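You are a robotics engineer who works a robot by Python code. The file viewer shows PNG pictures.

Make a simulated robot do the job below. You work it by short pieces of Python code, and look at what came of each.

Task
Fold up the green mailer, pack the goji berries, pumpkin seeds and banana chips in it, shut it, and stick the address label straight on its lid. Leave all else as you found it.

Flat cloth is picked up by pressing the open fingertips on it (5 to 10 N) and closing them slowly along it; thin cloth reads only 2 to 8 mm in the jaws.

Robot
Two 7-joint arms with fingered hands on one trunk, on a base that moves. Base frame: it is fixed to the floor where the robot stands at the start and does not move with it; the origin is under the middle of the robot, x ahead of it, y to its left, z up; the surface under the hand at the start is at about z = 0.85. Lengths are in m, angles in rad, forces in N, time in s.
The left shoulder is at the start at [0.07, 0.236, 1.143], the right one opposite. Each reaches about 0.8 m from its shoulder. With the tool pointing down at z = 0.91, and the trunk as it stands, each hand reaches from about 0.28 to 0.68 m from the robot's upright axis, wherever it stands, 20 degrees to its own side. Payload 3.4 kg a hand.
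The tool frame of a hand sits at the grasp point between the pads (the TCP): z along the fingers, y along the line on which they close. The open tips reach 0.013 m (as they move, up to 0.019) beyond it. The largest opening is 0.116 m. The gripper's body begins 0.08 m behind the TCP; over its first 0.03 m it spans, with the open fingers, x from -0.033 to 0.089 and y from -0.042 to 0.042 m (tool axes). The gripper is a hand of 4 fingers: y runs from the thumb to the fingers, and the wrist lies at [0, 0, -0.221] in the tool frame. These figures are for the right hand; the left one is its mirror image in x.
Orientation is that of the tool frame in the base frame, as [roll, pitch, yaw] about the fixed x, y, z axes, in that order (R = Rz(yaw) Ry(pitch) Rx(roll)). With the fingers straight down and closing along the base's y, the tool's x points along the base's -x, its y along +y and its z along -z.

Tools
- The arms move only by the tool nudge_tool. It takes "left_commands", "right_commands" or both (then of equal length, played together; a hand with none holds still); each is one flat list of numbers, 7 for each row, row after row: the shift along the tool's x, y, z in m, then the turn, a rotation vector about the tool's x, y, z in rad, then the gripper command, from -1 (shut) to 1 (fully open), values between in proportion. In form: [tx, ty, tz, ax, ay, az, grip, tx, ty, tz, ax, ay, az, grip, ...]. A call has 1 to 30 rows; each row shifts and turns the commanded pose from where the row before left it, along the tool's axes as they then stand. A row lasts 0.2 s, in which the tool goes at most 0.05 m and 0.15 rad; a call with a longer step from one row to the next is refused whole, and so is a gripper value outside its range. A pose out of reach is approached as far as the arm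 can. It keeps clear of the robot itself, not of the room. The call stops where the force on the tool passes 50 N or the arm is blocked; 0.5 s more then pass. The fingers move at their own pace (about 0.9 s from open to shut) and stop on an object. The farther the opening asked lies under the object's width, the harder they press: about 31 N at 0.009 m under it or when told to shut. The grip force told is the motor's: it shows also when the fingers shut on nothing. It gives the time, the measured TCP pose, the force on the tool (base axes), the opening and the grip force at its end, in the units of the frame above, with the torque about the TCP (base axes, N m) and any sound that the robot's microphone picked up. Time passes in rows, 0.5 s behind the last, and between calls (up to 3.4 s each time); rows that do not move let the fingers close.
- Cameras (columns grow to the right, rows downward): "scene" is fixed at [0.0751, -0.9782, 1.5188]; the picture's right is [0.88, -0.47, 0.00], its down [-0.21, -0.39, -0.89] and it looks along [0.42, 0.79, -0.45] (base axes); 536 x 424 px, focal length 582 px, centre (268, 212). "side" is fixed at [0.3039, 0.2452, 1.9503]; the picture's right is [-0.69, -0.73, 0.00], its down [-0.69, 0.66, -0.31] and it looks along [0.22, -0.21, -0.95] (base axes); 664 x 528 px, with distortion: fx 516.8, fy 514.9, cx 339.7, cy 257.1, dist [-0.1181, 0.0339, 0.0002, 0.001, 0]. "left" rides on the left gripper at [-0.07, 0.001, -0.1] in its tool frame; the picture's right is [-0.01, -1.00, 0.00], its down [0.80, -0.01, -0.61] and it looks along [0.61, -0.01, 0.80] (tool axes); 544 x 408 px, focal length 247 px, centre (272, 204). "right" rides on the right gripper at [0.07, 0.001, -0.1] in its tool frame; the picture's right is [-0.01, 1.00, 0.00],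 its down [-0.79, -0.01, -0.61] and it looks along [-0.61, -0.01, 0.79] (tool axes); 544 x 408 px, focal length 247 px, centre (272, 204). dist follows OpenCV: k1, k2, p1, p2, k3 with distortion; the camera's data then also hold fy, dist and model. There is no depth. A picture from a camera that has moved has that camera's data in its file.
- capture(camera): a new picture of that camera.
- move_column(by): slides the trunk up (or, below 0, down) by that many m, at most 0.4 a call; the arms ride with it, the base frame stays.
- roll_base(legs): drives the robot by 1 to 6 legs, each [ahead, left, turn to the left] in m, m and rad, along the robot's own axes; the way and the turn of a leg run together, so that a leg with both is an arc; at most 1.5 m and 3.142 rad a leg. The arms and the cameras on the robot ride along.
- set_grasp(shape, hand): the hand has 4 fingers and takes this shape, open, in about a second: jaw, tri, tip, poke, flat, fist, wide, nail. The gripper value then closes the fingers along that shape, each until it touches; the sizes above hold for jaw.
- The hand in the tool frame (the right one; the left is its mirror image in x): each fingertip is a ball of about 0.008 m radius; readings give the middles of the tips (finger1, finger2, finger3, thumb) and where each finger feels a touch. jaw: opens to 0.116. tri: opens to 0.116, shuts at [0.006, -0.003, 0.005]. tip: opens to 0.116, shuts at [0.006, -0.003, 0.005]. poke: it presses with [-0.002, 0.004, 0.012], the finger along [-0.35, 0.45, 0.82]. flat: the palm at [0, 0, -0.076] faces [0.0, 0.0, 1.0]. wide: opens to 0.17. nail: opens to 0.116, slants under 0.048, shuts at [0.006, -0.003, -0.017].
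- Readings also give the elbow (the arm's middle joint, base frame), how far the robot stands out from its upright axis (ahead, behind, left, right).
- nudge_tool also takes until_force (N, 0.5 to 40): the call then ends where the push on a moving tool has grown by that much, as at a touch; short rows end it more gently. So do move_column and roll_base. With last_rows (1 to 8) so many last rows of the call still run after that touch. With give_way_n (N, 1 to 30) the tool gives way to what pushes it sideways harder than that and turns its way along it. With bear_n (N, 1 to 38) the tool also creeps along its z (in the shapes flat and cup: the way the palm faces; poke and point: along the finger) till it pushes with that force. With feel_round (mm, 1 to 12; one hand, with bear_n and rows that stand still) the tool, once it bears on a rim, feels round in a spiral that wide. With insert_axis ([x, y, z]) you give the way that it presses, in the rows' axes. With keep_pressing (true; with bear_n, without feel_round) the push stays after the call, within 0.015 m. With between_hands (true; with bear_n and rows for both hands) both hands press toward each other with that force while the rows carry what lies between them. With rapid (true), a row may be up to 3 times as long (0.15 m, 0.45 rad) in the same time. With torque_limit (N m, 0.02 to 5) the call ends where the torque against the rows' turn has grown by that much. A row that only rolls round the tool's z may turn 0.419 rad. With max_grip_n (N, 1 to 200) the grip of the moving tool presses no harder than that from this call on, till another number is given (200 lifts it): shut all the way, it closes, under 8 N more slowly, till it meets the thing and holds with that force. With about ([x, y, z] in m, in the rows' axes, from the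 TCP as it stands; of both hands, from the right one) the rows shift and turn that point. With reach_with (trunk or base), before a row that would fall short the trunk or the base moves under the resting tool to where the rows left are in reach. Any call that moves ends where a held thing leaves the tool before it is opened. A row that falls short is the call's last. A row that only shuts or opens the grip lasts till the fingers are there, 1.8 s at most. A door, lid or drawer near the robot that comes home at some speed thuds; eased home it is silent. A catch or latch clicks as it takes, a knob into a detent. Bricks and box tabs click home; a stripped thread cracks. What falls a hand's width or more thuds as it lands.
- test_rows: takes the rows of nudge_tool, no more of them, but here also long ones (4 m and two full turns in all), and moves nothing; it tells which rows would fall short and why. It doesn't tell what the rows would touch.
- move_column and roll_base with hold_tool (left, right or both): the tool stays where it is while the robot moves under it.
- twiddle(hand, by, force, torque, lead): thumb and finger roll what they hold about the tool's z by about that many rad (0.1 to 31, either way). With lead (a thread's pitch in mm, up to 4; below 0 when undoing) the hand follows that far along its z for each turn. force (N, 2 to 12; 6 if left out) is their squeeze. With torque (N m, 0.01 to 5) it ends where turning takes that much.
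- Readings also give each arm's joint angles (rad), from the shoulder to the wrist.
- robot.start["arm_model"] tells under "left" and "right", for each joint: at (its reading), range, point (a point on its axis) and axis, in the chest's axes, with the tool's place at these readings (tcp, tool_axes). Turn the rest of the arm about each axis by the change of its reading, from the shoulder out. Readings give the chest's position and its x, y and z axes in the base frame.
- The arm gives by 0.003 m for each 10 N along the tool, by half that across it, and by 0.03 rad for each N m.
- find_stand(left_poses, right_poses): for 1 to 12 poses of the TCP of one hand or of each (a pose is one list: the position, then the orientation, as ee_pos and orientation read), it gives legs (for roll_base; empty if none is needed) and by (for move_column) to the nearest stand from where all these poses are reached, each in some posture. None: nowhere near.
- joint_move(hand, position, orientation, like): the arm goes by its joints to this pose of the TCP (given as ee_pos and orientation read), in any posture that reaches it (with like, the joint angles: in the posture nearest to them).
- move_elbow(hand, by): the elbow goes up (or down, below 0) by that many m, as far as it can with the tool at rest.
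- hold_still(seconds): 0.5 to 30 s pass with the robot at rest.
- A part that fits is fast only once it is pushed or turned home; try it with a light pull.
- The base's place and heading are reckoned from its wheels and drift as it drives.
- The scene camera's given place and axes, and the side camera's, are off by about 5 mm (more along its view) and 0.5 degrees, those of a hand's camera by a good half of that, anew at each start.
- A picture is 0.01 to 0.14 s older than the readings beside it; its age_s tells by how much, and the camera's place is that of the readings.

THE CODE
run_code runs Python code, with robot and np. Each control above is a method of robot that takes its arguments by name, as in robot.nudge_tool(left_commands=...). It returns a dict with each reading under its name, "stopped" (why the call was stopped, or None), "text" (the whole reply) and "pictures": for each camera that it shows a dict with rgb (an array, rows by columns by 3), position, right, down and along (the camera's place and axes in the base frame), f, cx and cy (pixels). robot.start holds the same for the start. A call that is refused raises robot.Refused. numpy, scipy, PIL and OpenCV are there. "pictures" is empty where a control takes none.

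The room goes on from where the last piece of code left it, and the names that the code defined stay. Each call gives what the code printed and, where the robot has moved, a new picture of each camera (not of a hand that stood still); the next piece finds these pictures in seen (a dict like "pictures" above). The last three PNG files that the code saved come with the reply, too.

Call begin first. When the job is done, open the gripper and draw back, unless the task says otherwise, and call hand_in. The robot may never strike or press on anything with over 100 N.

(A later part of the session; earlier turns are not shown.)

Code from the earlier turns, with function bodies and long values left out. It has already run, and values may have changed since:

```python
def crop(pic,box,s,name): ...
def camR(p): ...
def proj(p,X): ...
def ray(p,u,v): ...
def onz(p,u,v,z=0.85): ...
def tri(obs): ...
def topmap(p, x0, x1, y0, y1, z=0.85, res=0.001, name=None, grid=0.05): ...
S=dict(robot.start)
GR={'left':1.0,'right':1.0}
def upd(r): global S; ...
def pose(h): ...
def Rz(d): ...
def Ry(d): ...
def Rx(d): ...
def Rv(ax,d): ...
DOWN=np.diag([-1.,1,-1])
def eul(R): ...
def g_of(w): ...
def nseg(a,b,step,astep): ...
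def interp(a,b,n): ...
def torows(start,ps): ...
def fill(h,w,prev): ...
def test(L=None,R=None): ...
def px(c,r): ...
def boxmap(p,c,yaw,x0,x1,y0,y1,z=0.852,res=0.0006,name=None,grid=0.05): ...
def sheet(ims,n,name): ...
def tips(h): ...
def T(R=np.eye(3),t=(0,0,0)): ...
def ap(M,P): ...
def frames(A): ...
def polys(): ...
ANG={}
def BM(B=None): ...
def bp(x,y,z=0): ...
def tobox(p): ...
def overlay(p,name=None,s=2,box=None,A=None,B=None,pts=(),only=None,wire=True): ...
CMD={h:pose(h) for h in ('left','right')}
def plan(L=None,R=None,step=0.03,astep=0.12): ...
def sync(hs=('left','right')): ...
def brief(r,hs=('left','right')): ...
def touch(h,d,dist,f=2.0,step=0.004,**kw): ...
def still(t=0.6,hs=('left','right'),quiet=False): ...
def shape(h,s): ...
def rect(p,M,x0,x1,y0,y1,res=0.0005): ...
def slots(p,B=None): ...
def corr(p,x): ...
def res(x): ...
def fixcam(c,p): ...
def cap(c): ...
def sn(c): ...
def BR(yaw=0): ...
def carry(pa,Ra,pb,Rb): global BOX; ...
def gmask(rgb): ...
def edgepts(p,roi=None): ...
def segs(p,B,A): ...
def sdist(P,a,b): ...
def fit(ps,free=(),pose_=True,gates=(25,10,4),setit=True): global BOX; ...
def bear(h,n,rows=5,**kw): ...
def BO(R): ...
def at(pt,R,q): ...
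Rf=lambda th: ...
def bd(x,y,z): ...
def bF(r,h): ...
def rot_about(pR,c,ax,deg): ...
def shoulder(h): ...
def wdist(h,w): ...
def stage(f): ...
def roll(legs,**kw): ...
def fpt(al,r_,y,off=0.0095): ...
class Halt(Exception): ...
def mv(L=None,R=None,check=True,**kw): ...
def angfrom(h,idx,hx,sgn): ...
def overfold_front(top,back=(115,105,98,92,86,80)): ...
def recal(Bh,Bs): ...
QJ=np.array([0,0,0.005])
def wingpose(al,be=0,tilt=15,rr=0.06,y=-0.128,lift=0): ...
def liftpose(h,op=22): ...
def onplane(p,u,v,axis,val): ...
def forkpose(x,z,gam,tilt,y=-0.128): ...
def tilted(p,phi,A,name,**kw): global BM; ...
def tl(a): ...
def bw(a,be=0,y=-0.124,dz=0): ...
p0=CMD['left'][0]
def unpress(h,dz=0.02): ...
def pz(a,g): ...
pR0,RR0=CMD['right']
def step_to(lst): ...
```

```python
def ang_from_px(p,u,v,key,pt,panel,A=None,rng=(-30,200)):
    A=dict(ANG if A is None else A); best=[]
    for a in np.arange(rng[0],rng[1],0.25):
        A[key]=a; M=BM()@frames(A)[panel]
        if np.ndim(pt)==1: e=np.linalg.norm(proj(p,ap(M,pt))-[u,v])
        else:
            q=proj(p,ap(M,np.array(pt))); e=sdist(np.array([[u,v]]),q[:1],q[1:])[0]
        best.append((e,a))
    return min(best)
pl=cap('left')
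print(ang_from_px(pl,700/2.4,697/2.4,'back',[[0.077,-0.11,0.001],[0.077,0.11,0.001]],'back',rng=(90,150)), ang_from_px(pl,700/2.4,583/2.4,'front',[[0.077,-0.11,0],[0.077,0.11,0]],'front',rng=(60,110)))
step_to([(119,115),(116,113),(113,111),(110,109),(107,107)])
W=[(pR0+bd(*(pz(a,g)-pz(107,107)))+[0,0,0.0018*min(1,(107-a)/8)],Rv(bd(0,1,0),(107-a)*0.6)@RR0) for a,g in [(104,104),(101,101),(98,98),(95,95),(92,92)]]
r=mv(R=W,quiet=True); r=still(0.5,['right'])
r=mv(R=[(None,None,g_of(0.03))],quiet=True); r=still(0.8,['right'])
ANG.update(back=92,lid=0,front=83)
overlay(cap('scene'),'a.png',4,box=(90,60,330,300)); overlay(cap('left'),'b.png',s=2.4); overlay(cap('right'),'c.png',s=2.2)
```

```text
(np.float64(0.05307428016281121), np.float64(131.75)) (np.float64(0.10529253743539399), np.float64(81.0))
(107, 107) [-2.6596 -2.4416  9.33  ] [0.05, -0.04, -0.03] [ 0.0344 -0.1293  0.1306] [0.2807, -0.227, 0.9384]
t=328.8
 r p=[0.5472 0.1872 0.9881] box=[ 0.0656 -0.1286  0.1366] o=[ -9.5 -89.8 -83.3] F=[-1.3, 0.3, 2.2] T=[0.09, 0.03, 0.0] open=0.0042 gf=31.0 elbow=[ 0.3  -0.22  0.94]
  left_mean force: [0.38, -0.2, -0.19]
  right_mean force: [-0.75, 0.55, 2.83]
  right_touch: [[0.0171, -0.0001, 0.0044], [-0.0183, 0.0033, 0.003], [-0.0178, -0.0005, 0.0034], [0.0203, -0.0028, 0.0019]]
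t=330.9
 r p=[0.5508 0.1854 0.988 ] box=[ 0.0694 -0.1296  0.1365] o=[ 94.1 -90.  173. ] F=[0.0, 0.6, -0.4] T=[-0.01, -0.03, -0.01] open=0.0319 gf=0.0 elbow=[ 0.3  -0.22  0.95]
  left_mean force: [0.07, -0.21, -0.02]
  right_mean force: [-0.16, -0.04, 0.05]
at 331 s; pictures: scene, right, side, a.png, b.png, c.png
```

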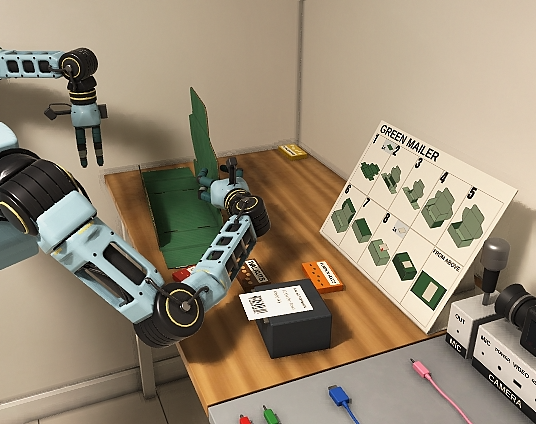

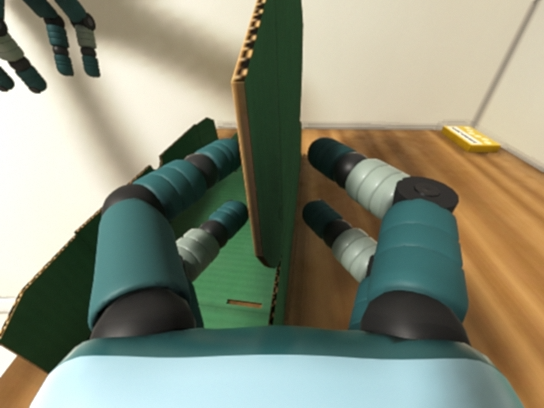

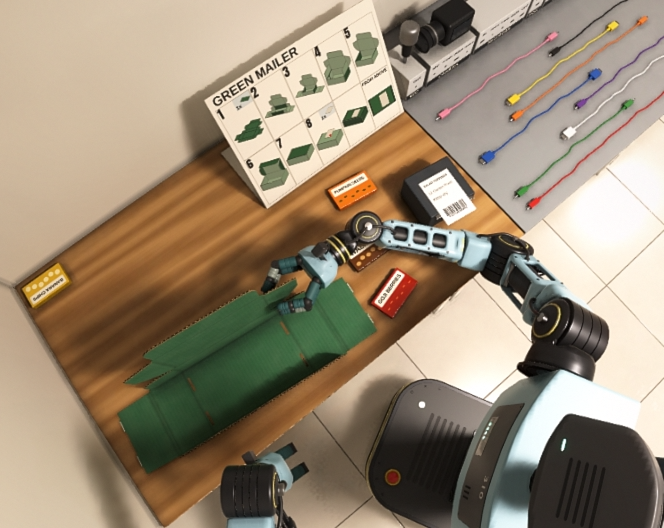

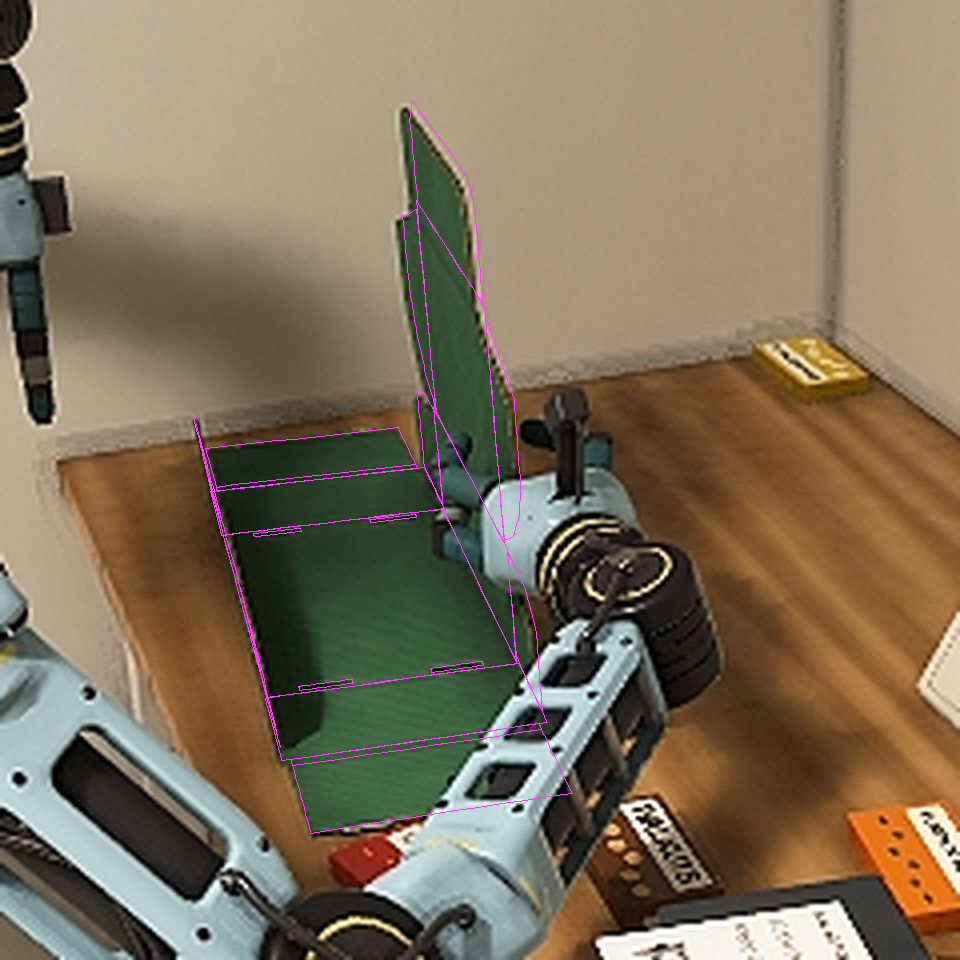

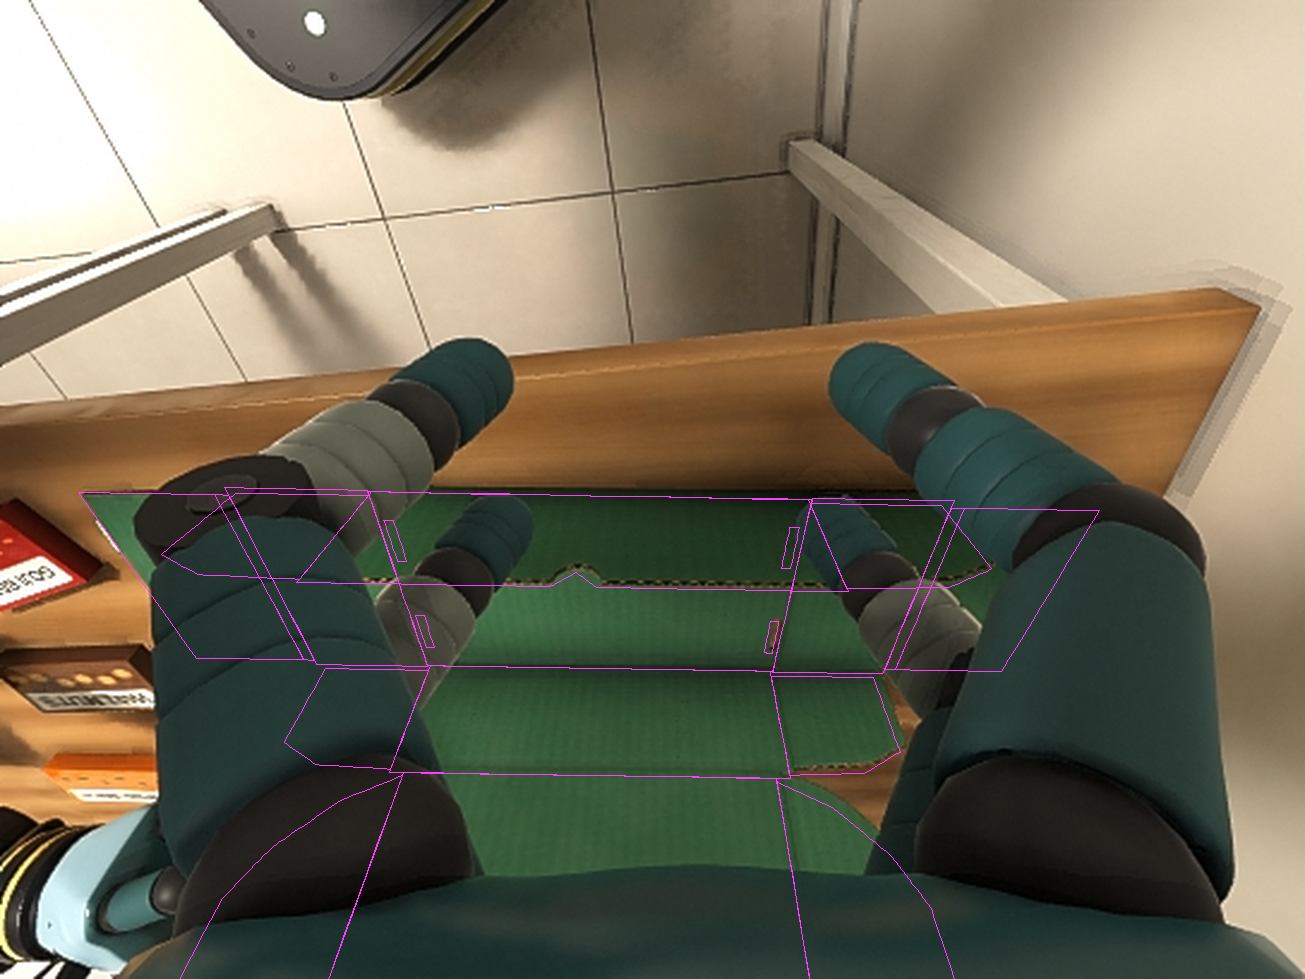

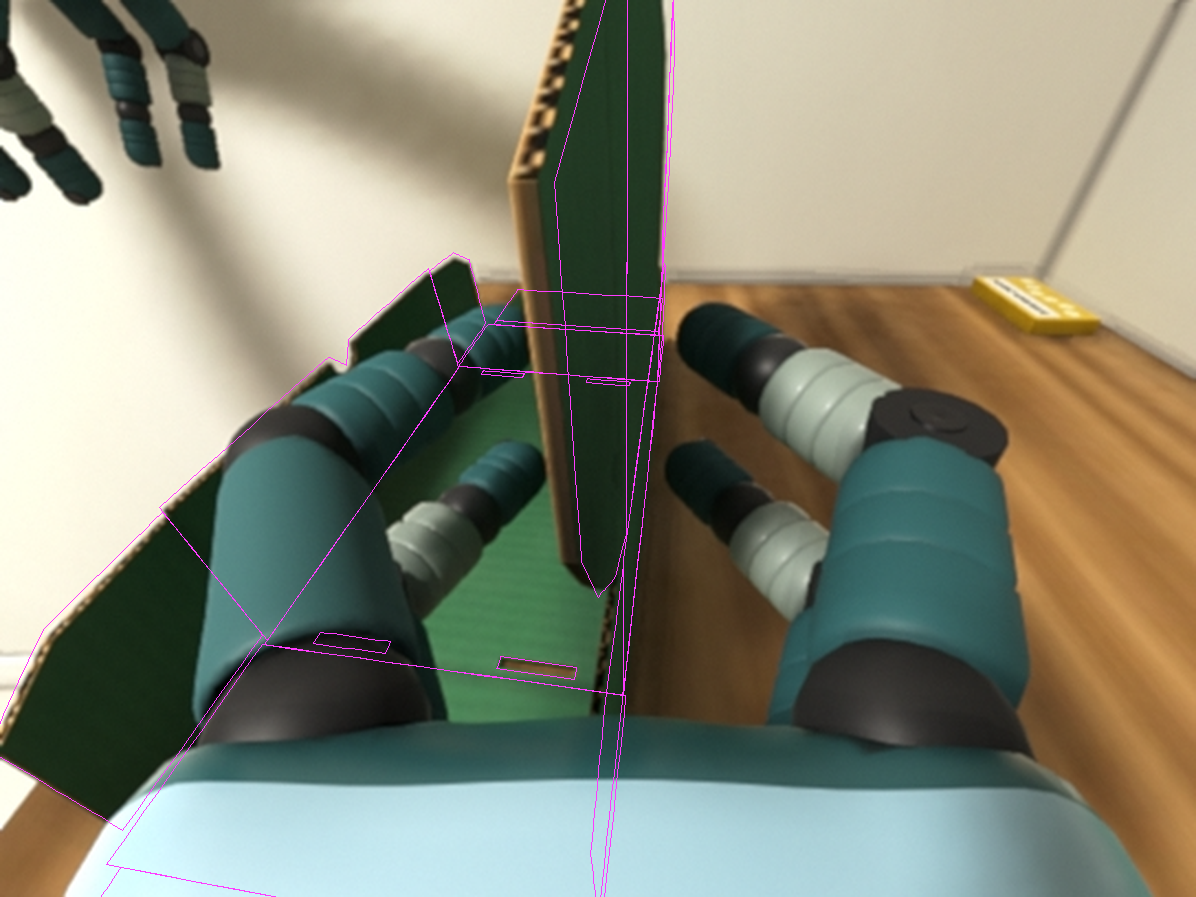

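```python
ANG.update(back=93,lid=0,front=82.5)
p0,R0=CMD['right']
r=mv(R=[(p0+bd(0,-0.085,0.01),None)],step=0.02,quiet=True)
r=mv(R=[(bp(0.03,-0.27,0.15),BO(Rx(45)@Rz(215)@DOWN)),(bp(0.02,-0.26,0.14),BR(150)),(bp(0.0,-0.25,0.14),BR(90))]); print(S['right_joint angles'])
r=mv(L=[(bp(-0.09,0.0,0.14),BO(Ry(-5)@Rz(90)@DOWN),g_of(0.035))]); still(0.5,quiet=True)
pl=cap('left');pr=cap('right');ps=cap('side')
fit([pl],setit=False); fit([pr],setit=False); fit([ps],setit=False)
overlay(pl,'a.png',2.2); overlay(pr,'b.png',2.2)
```

```text
t=340.3
 r p=[0.4582 0.0814 0.9921] box=[-0.002  -0.2492  0.1406] o=[-180.     0.2 -100.8] F=[0.5, -0.1, -0.5] T=[0.0, 0.01, 0.01] open=0.0319 gf=0.1 elbow=[ 0.36 -0.2   1.29]
[-0.738, 2.41, 0.815, 1.963, -1.058, 1.258, 1.508]
t=344.4
 l p=[0.4182 0.342  0.9912] box=[-0.0902 -0.0007  0.1397] o=[-175.    -0.2 -100.7] F=[1.0, 0.4, 0.1] T=[-0.01, 0.04, -0.01] open=0.0359 gf=0.1 elbow=[0.15 0.52 1.2 ]
fit [  0.5093   0.3246 -10.2269] {} n [208] of [334] med 0.19
fit [  0.5105   0.3245 -11.7479] {} n [346] of [428] med 0.84
fit [  0.505    0.3251 -10.1597] {} n [854] of [854] med 0.35
at 345 s; pictures: scene, right, left, side, a.png, b.png
```

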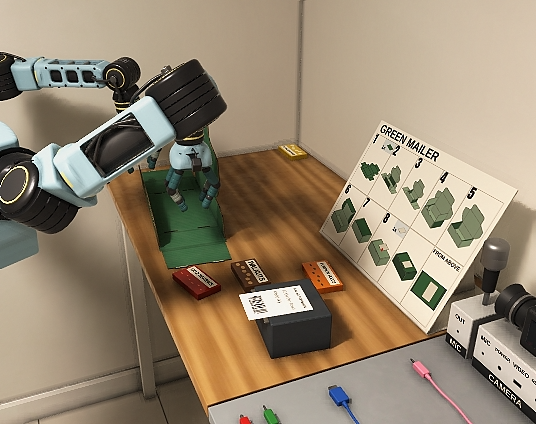

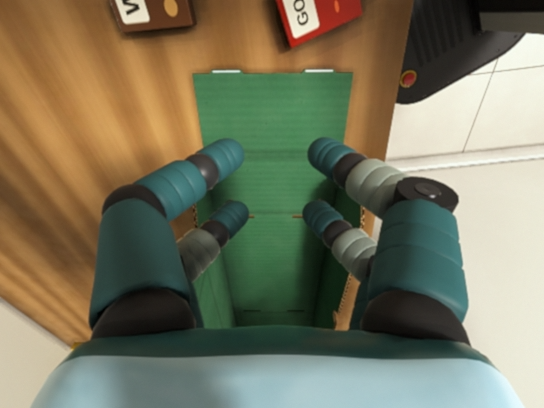

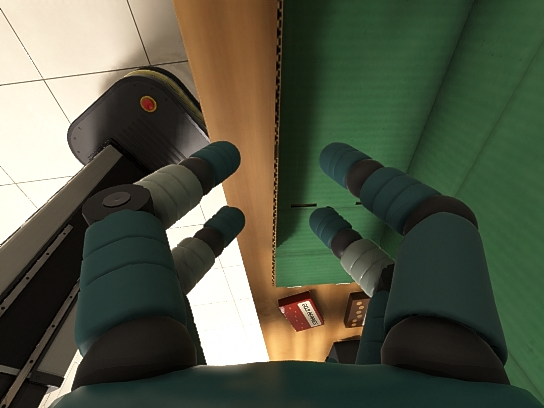

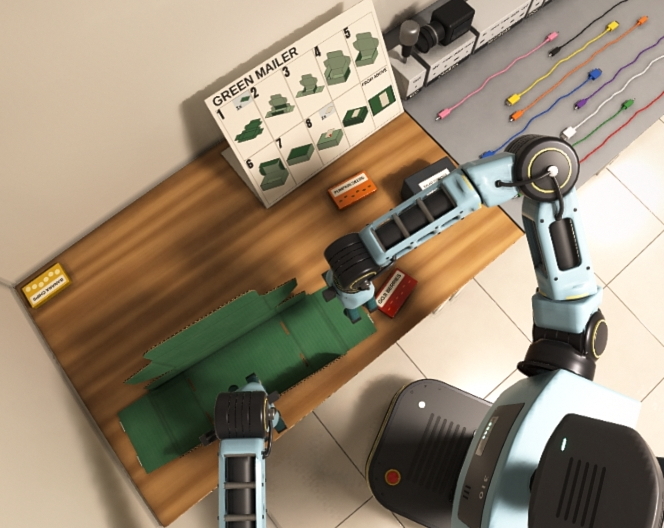

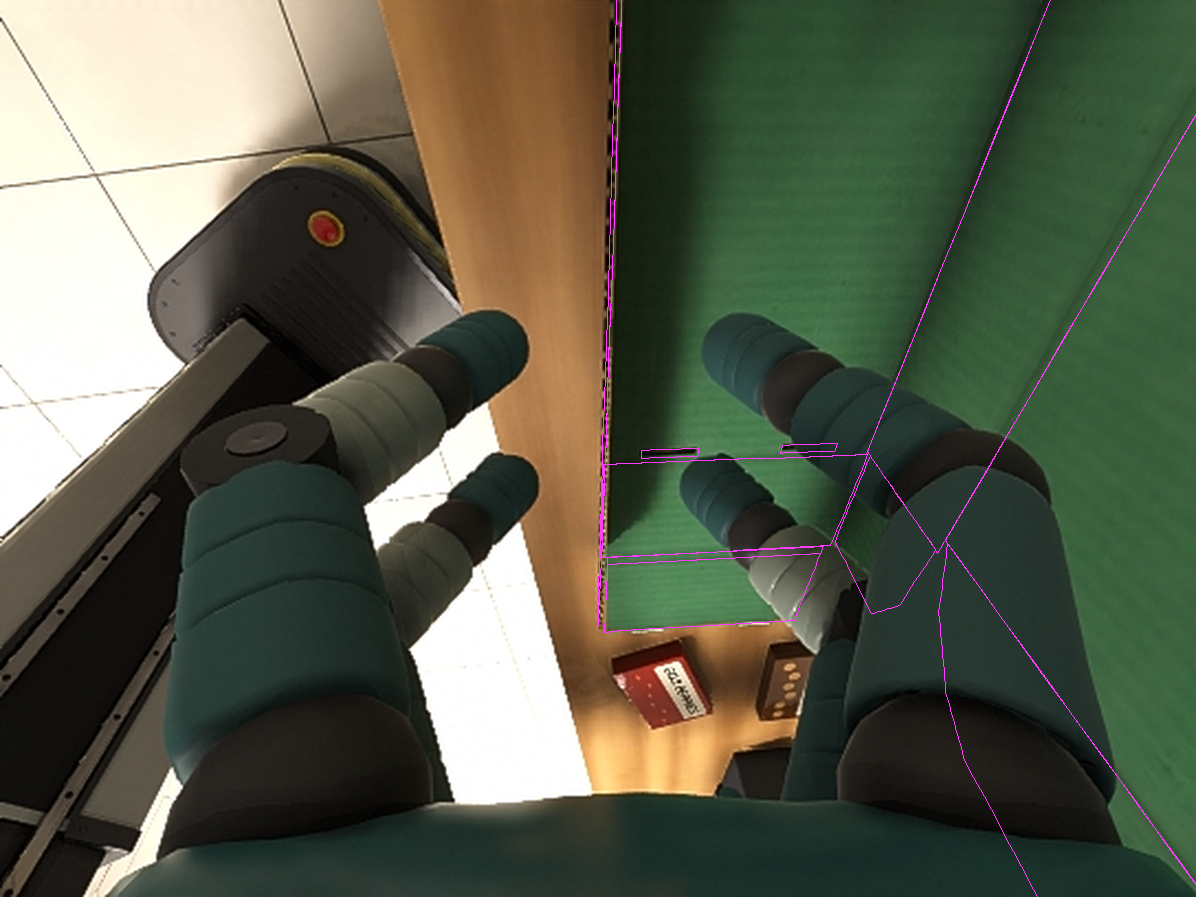

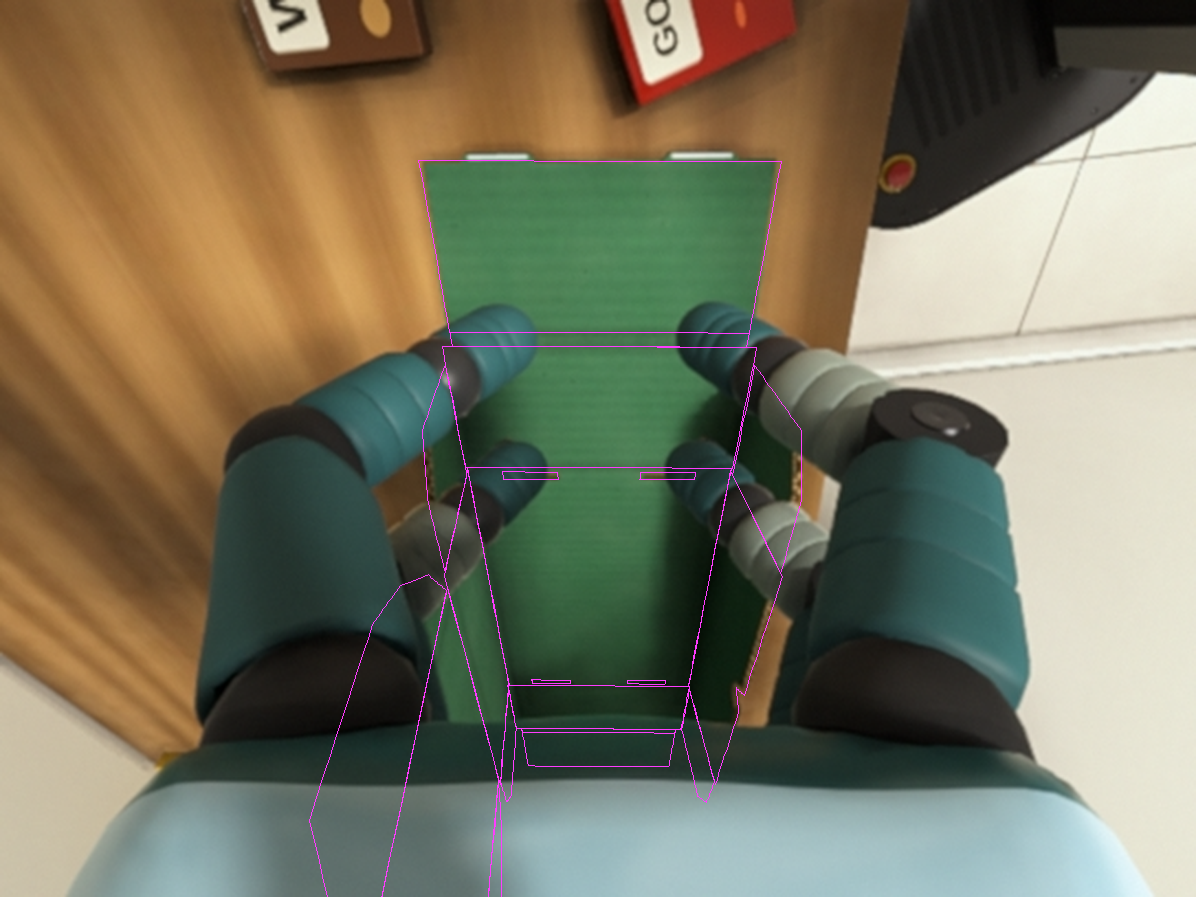

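```python
BOX=[0.5065,0.3248,-10.5]
r=mv(R=[([0.42,-0.08,1.03],Rz(85)@DOWN)],quiet=True)
r=upd(robot.joint_move(hand='right',position=[0.42,-0.10,1.03],orientation=eul(Rz(85)@DOWN),like=[1.7,0.6,-1.3,1.7,-1.4,1.8,1.0])); still(0.5,quiet=True); sync(['right']); print(S['right_joint angles'],S['right_elbow'])
def fpin(al,tilt,r_=0.057):
    a=np.radians(al); return at(bp(-0.076-r_*np.cos(a)-0.001*np.sin(a),0,r_*np.sin(a)+0.001),BO(Ry(tilt)@Rz(90)@DOWN),QJ)
r=mv(L=[fpin(82.5,-5)],step=0.01,until_force=3)
if r.get('stopped'): raise Halt('x')
r=mv(L=[(None,None,-1)],quiet=True); r=still(0.5,['left'])
r=mv(L=[(CMD['left'][0]-[0,0,0.0025],None)],quiet=True); r=still(0.5,['left']); off=CMD['left'][0]-fpin(82.5,-5)[0]
def fp2(a):
    p,R=fpin(a,-5+(a-82.5)*0.38); return (p+off,R)
for als in ([86,90,94,98],[102,106,110,114],[118,122,125]):
    r=mv(L=[fp2(a) for a in als],quiet=True); r=still(0.5,quiet=True); t=tobox(tips('left')).mean(0); print(als[-1],bF(r,'left'),t,np.degrees(np.arctan2(t[2],-t[0]-0.076)))
    if np.linalg.norm(bF(r,'left'))>22: break
overlay(cap('left'),'a.png',2.2,A={**ANG,'front':125}); overlay(cap('scene'),'b.png',4,box=(90,60,330,300),A={**ANG,'front':125})
```

```text
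[0.517, 1.623, -0.129, 2.274, -1.278, 1.831, 1.215] [0.2697, -0.353, 1.1655]
t=352.6
 l p=[0.4224 0.3391 0.9131] box=[-0.0853 -0.0013  0.0616] o=[-175.    -0.2 -100.7] F=[-0.6, 0.4, -0.3] T=[0.02, 0.01, 0.0] open=0.0359 gf=0.0 elbow=[0.15 0.52 1.16]
t=355.4
 l p=[0.4228 0.339  0.9128] box=[-0.0849 -0.0013  0.0613] o=[-175.    -0.2 -100.7] F=[0.5, 0.2, 0.4] T=[0.0, 0.05, -0.02] open=0.0000 gf=31.5 elbow=[0.15 0.52 1.16]
  left_mean force: [-0.44, -0.33, 0.06]
  left_touch: [[-0.019, 0.003, 0.0042], [0.0189, 0.003, 0.0028], [0.019, -0.0004, 0.003], [-0.0188, 0.0002, 0.003]]
  right_mean force: [0.64, 0.12, 0.42]
t=357.1
 l p=[0.4218 0.3393 0.9113] box=[-0.0859 -0.0012  0.0598] o=[-174.9   -0.2 -100.7] F=[0.1, -0.5, 3.7] T=[0.04, -0.04, -0.05] open=0.0000 gf=30.7 elbow=[0.16 0.52 1.16]
  left_mean force: [0.11, -0.74, 3.96]
  left_touch: [[-0.0191, 0.0022, 0.0037], [0.0186, 0.0032, 0.0028], [0.0182, 0.0002, 0.0027], [-0.0186, -0.0007, 0.0045]]
  right_mean force: [-0.19, 0.23, 0.03]
98 [-1.4126 -0.1703  3.96  ] [-0.0712  0.0001  0.0569] 94.82287660125196
114 [-1.9136  1.1607  9.24  ] [-0.0549  0.0009  0.0551] 110.90001154655793
125 [-0.3445  2.4075 14.14  ] [-0.0453 -0.      0.0517] 120.65782683571047
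at 362 s; pictures: scene, right, left, side, a.png, b.png
```

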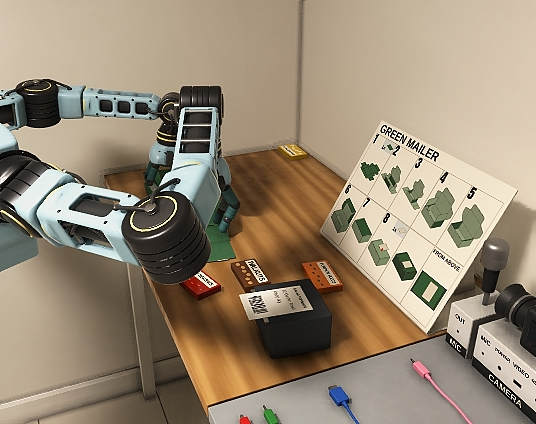

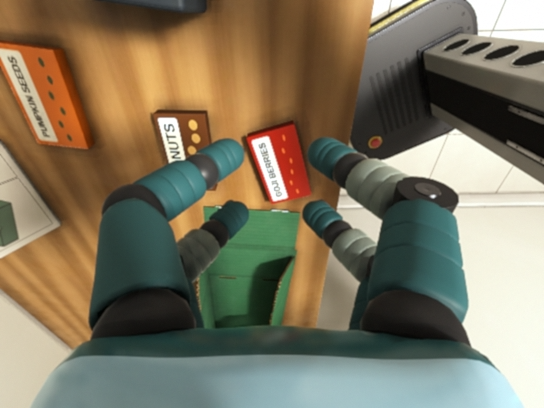

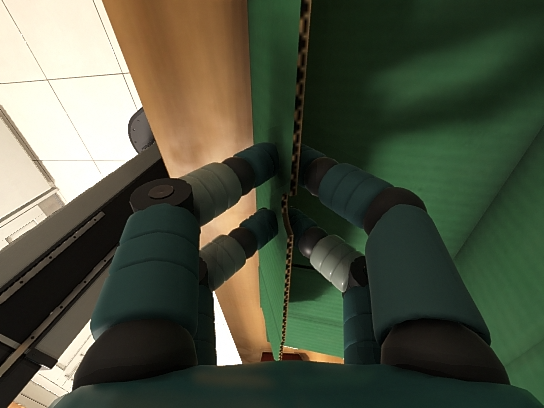

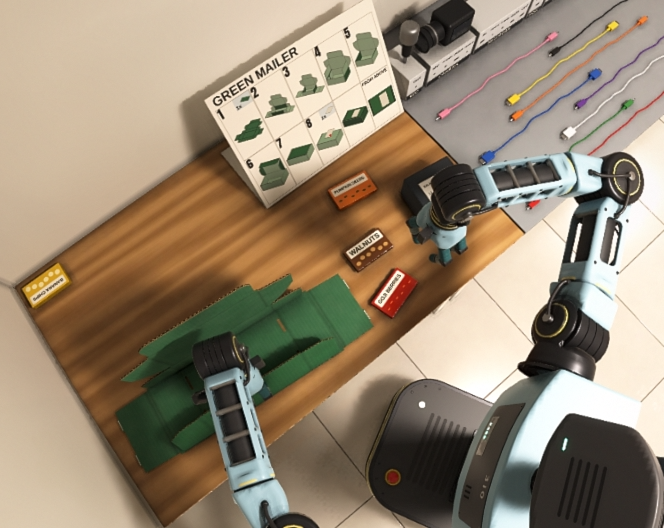

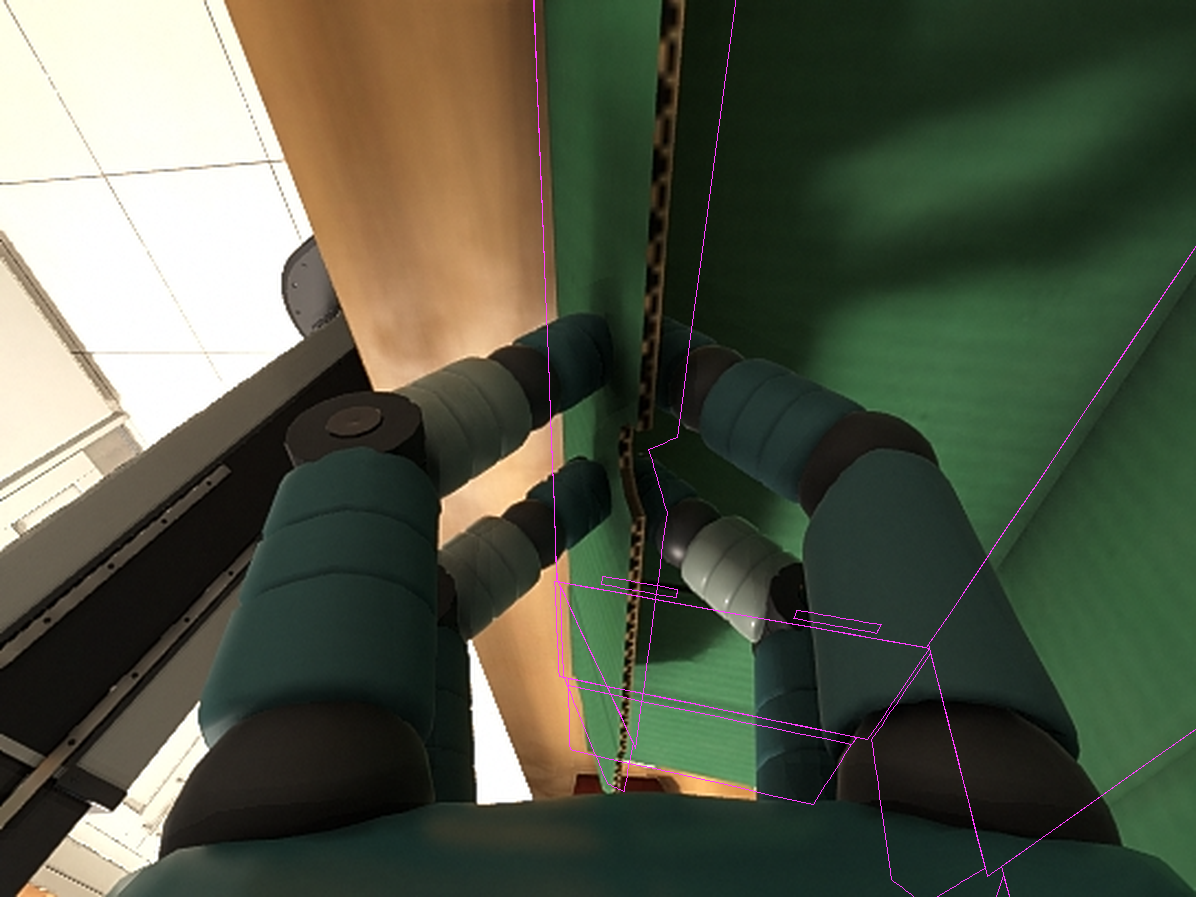

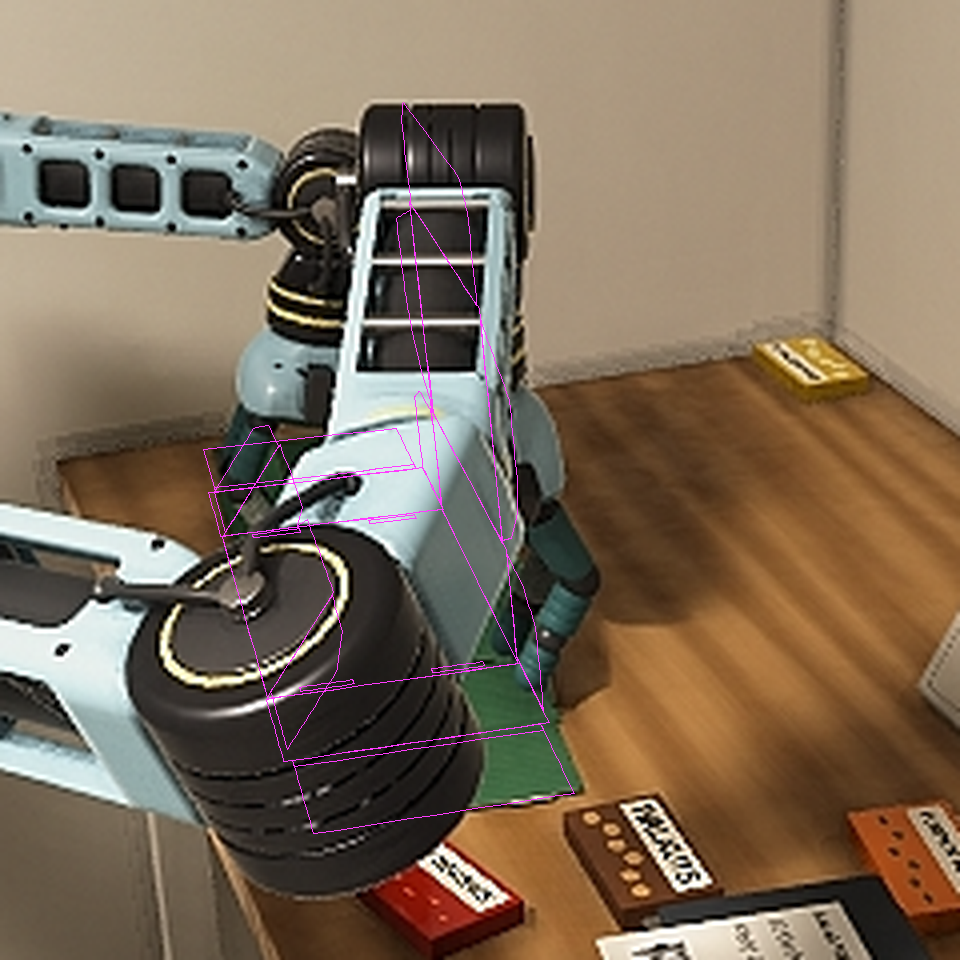

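```python
def fang():
    t=tobox(tips('left')).mean(0); return np.degrees(np.arctan2(t[2]-0.001,-t[0]-0.075)), np.hypot(t[2]-0.001,t[0]+0.075)
ANG['front']=115
fit([cap('side'),cap('left')],free=('front',)); a0,r0=fang(); print(a0,r0)
s0=CMD['left']; hc=bp(-0.075,0,0.001); tp=s0[0]+s0[1]@QJ
def fp3(d):
    q=hc+Rv(bd(0,1,0),d)@(tp-hc); return at(q,Rv(bd(0,1,0),d*0.38)@s0[1],QJ)
d=126-ANG['front']
r=mv(L=[fp3(x) for x in np.linspace(0,d,5)[1:]],quiet=True); r=still(0.5,quiet=True); print(bF(r,'left'),fang())
ANG['front']=125; fit([cap('side'),cap('left')],free=('front',)); print(fang())
overlay(cap('left'),'a.png',2.2)
```

```text
fit [ 0.5108  0.3266 -9.4227] {'front': np.float64(115.9)} n [498, 432] of [506, 565] med 0.53
116.88721335796274 0.05689139906530003
[ 0.9396  3.6227 14.67  ] (np.float64(128.70559062325356), np.float64(0.056510378098722315))
fit [ 0.5119  0.3258 -9.4094] {'front': np.float64(126.2)} n [500, 406] of [504, 537] med 0.33
(np.float64(127.72008496585728), np.float64(0.05575026736229445))
at 364 s; pictures: scene, left, side, a.png
```

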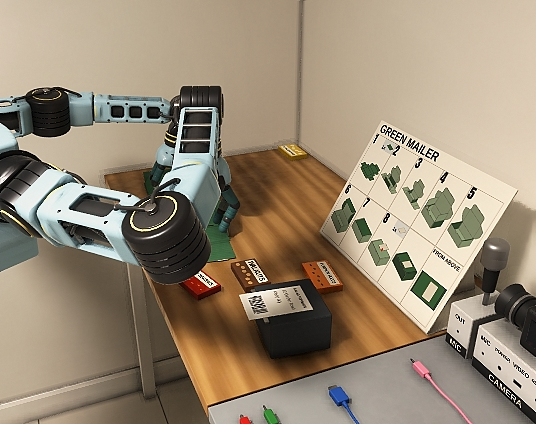

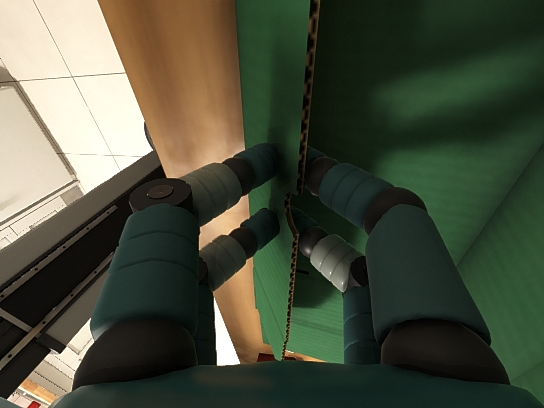

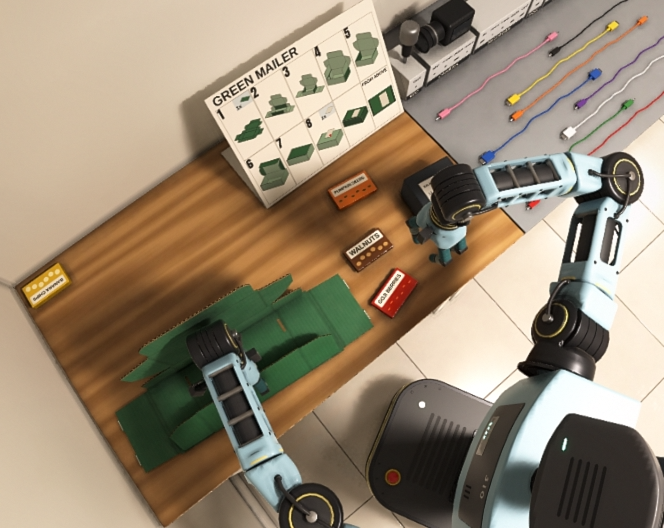

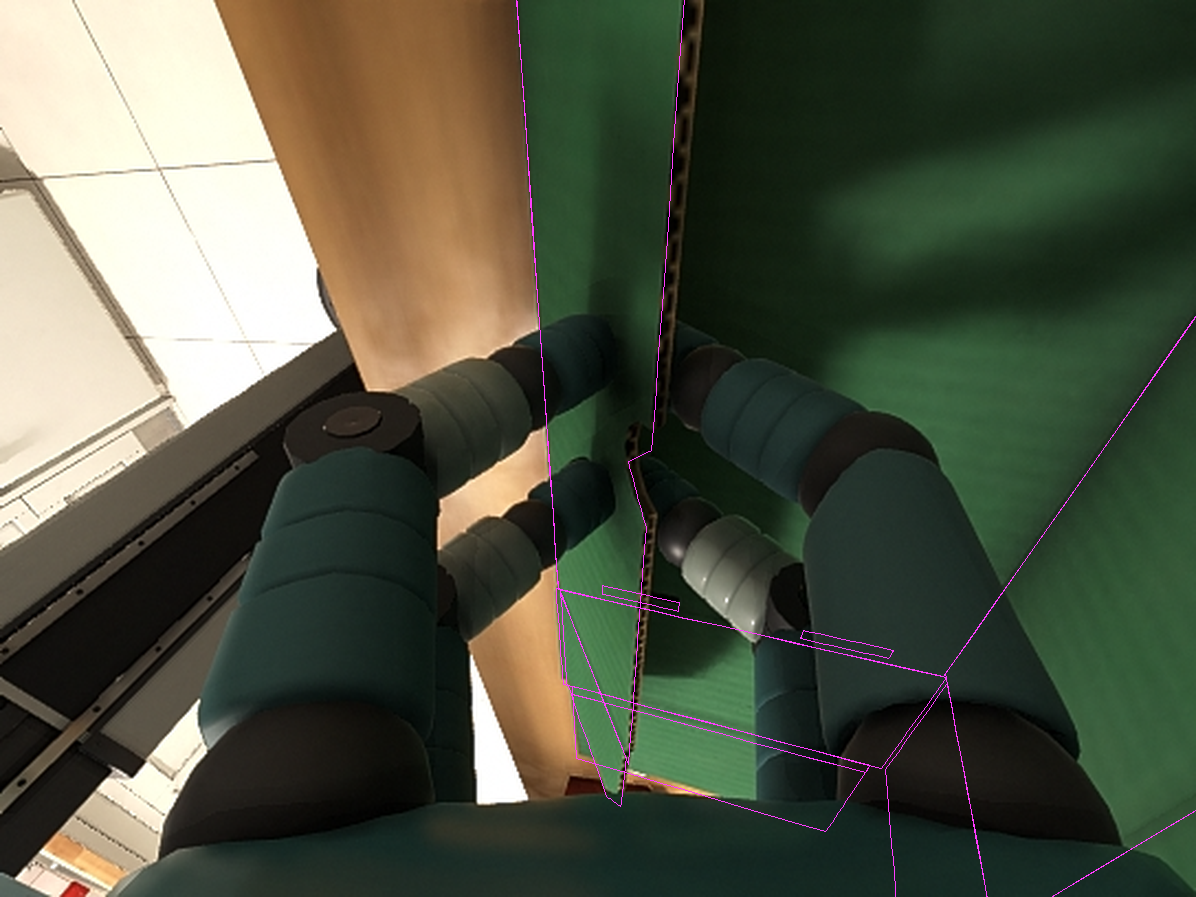

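```python
s0=CMD['left']; hc=bp(-0.075,0,0.001); tp=s0[0]+s0[1]@QJ; t_now=pose('left')[0]-s0[0]; print(t_now)
W=[]
for x in np.linspace(0,-36,10)[1:]:
    p,R=fp3(x); W.append((p+np.array([0,0,0.004])*(-x/36),R))
r=mv(L=W,quiet=True); r=still(0.5,['left']); print(fang())
def dragpath(h,Bn,n=12,lift=0.0):
    s=CMD[h]; M0=BM(); W=[]
    for t in np.linspace(0,1,n+1)[1:]:
        B=[BOX[i]+(Bn[i]-BOX[i])*t for i in range(3)]; M=BM(B)@np.linalg.inv(M0)
        W.append((ap(M,s[0])+[0,0,lift],M[:3,:3]@s[1]))
    return W
ANG['front']=91
Bn=[0.478,0.335,-31]
r=mv(L=dragpath('left',Bn,16),step=0.01,quiet=True); r=still(0.5,['left']); BOX=Bn; print(S['stands out'])
r=mv(L=[(None,None,g_of(0.035))],quiet=True)
r=mv(L=[(CMD['left'][0]+[0,0,0.08],None)],quiet=True); still(0.5,quiet=True)
ps=cap('side'); fit([ps,cap('left')],free=('front','back'))
overlay(ps,'a.png',3,box=(60,170,430,528)); overlay(cap('left'),'b.png',2.2)
```

```text
[-0.0001 -0.0009  0.0038]
t=367.0
 l p=[0.4419 0.3357 0.9114] box=[-0.0707 -0.0017  0.0599] o=[ 178.6   -0.1 -100.3] F=[-0.3, 0.1, 0.5] T=[-0.04, -0.03, 0.03] open=0.0005 gf=31.0 elbow=[0.18 0.49 1.16]
  left_mean force: [0.25, -0.22, -0.26]
  left_touch: [[-0.0187, 0.002, 0.0042], [0.0199, 0.0012, 0.0025], [0.0188, -0.0014, 0.0033], [-0.019, -0.0011, 0.0033]]
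  right_mean force: [-0.26, 0.11, 0.19]
(np.float64(94.10134908920863), np.float64(0.05610004294051009))
t=371.1
 l p=[0.4157 0.3699 0.9115] box=[-0.1021  0.0277  0.06  ] o=[ 178.8   -0.1 -121.6] F=[1.5, -0.6, 4.5] T=[-0.04, -0.01, 0.12] open=0.0005 gf=31.1 elbow=[0.16 0.52 1.16]
  left_mean force: [0.21, -1.35, 4.28]
  left_touch: [[-0.0189, 0.0013, 0.0043], [0.0181, 0.0017, 0.0033], [0.0193, -0.0026, 0.0028], [-0.0186, -0.0007, 0.0028]]
  right_mean force: [0.17, -0.1, 0.06]
[0.592, 0.263, 0.403, 0.578]
fit [  0.4778   0.3342 -29.8382] {'front': np.float64(94.0), 'back': np.float64(86.8)} n [540, 76] of [613, 80] med 0.24
at 375 s; pictures: scene, left, side, a.png, b.png
```

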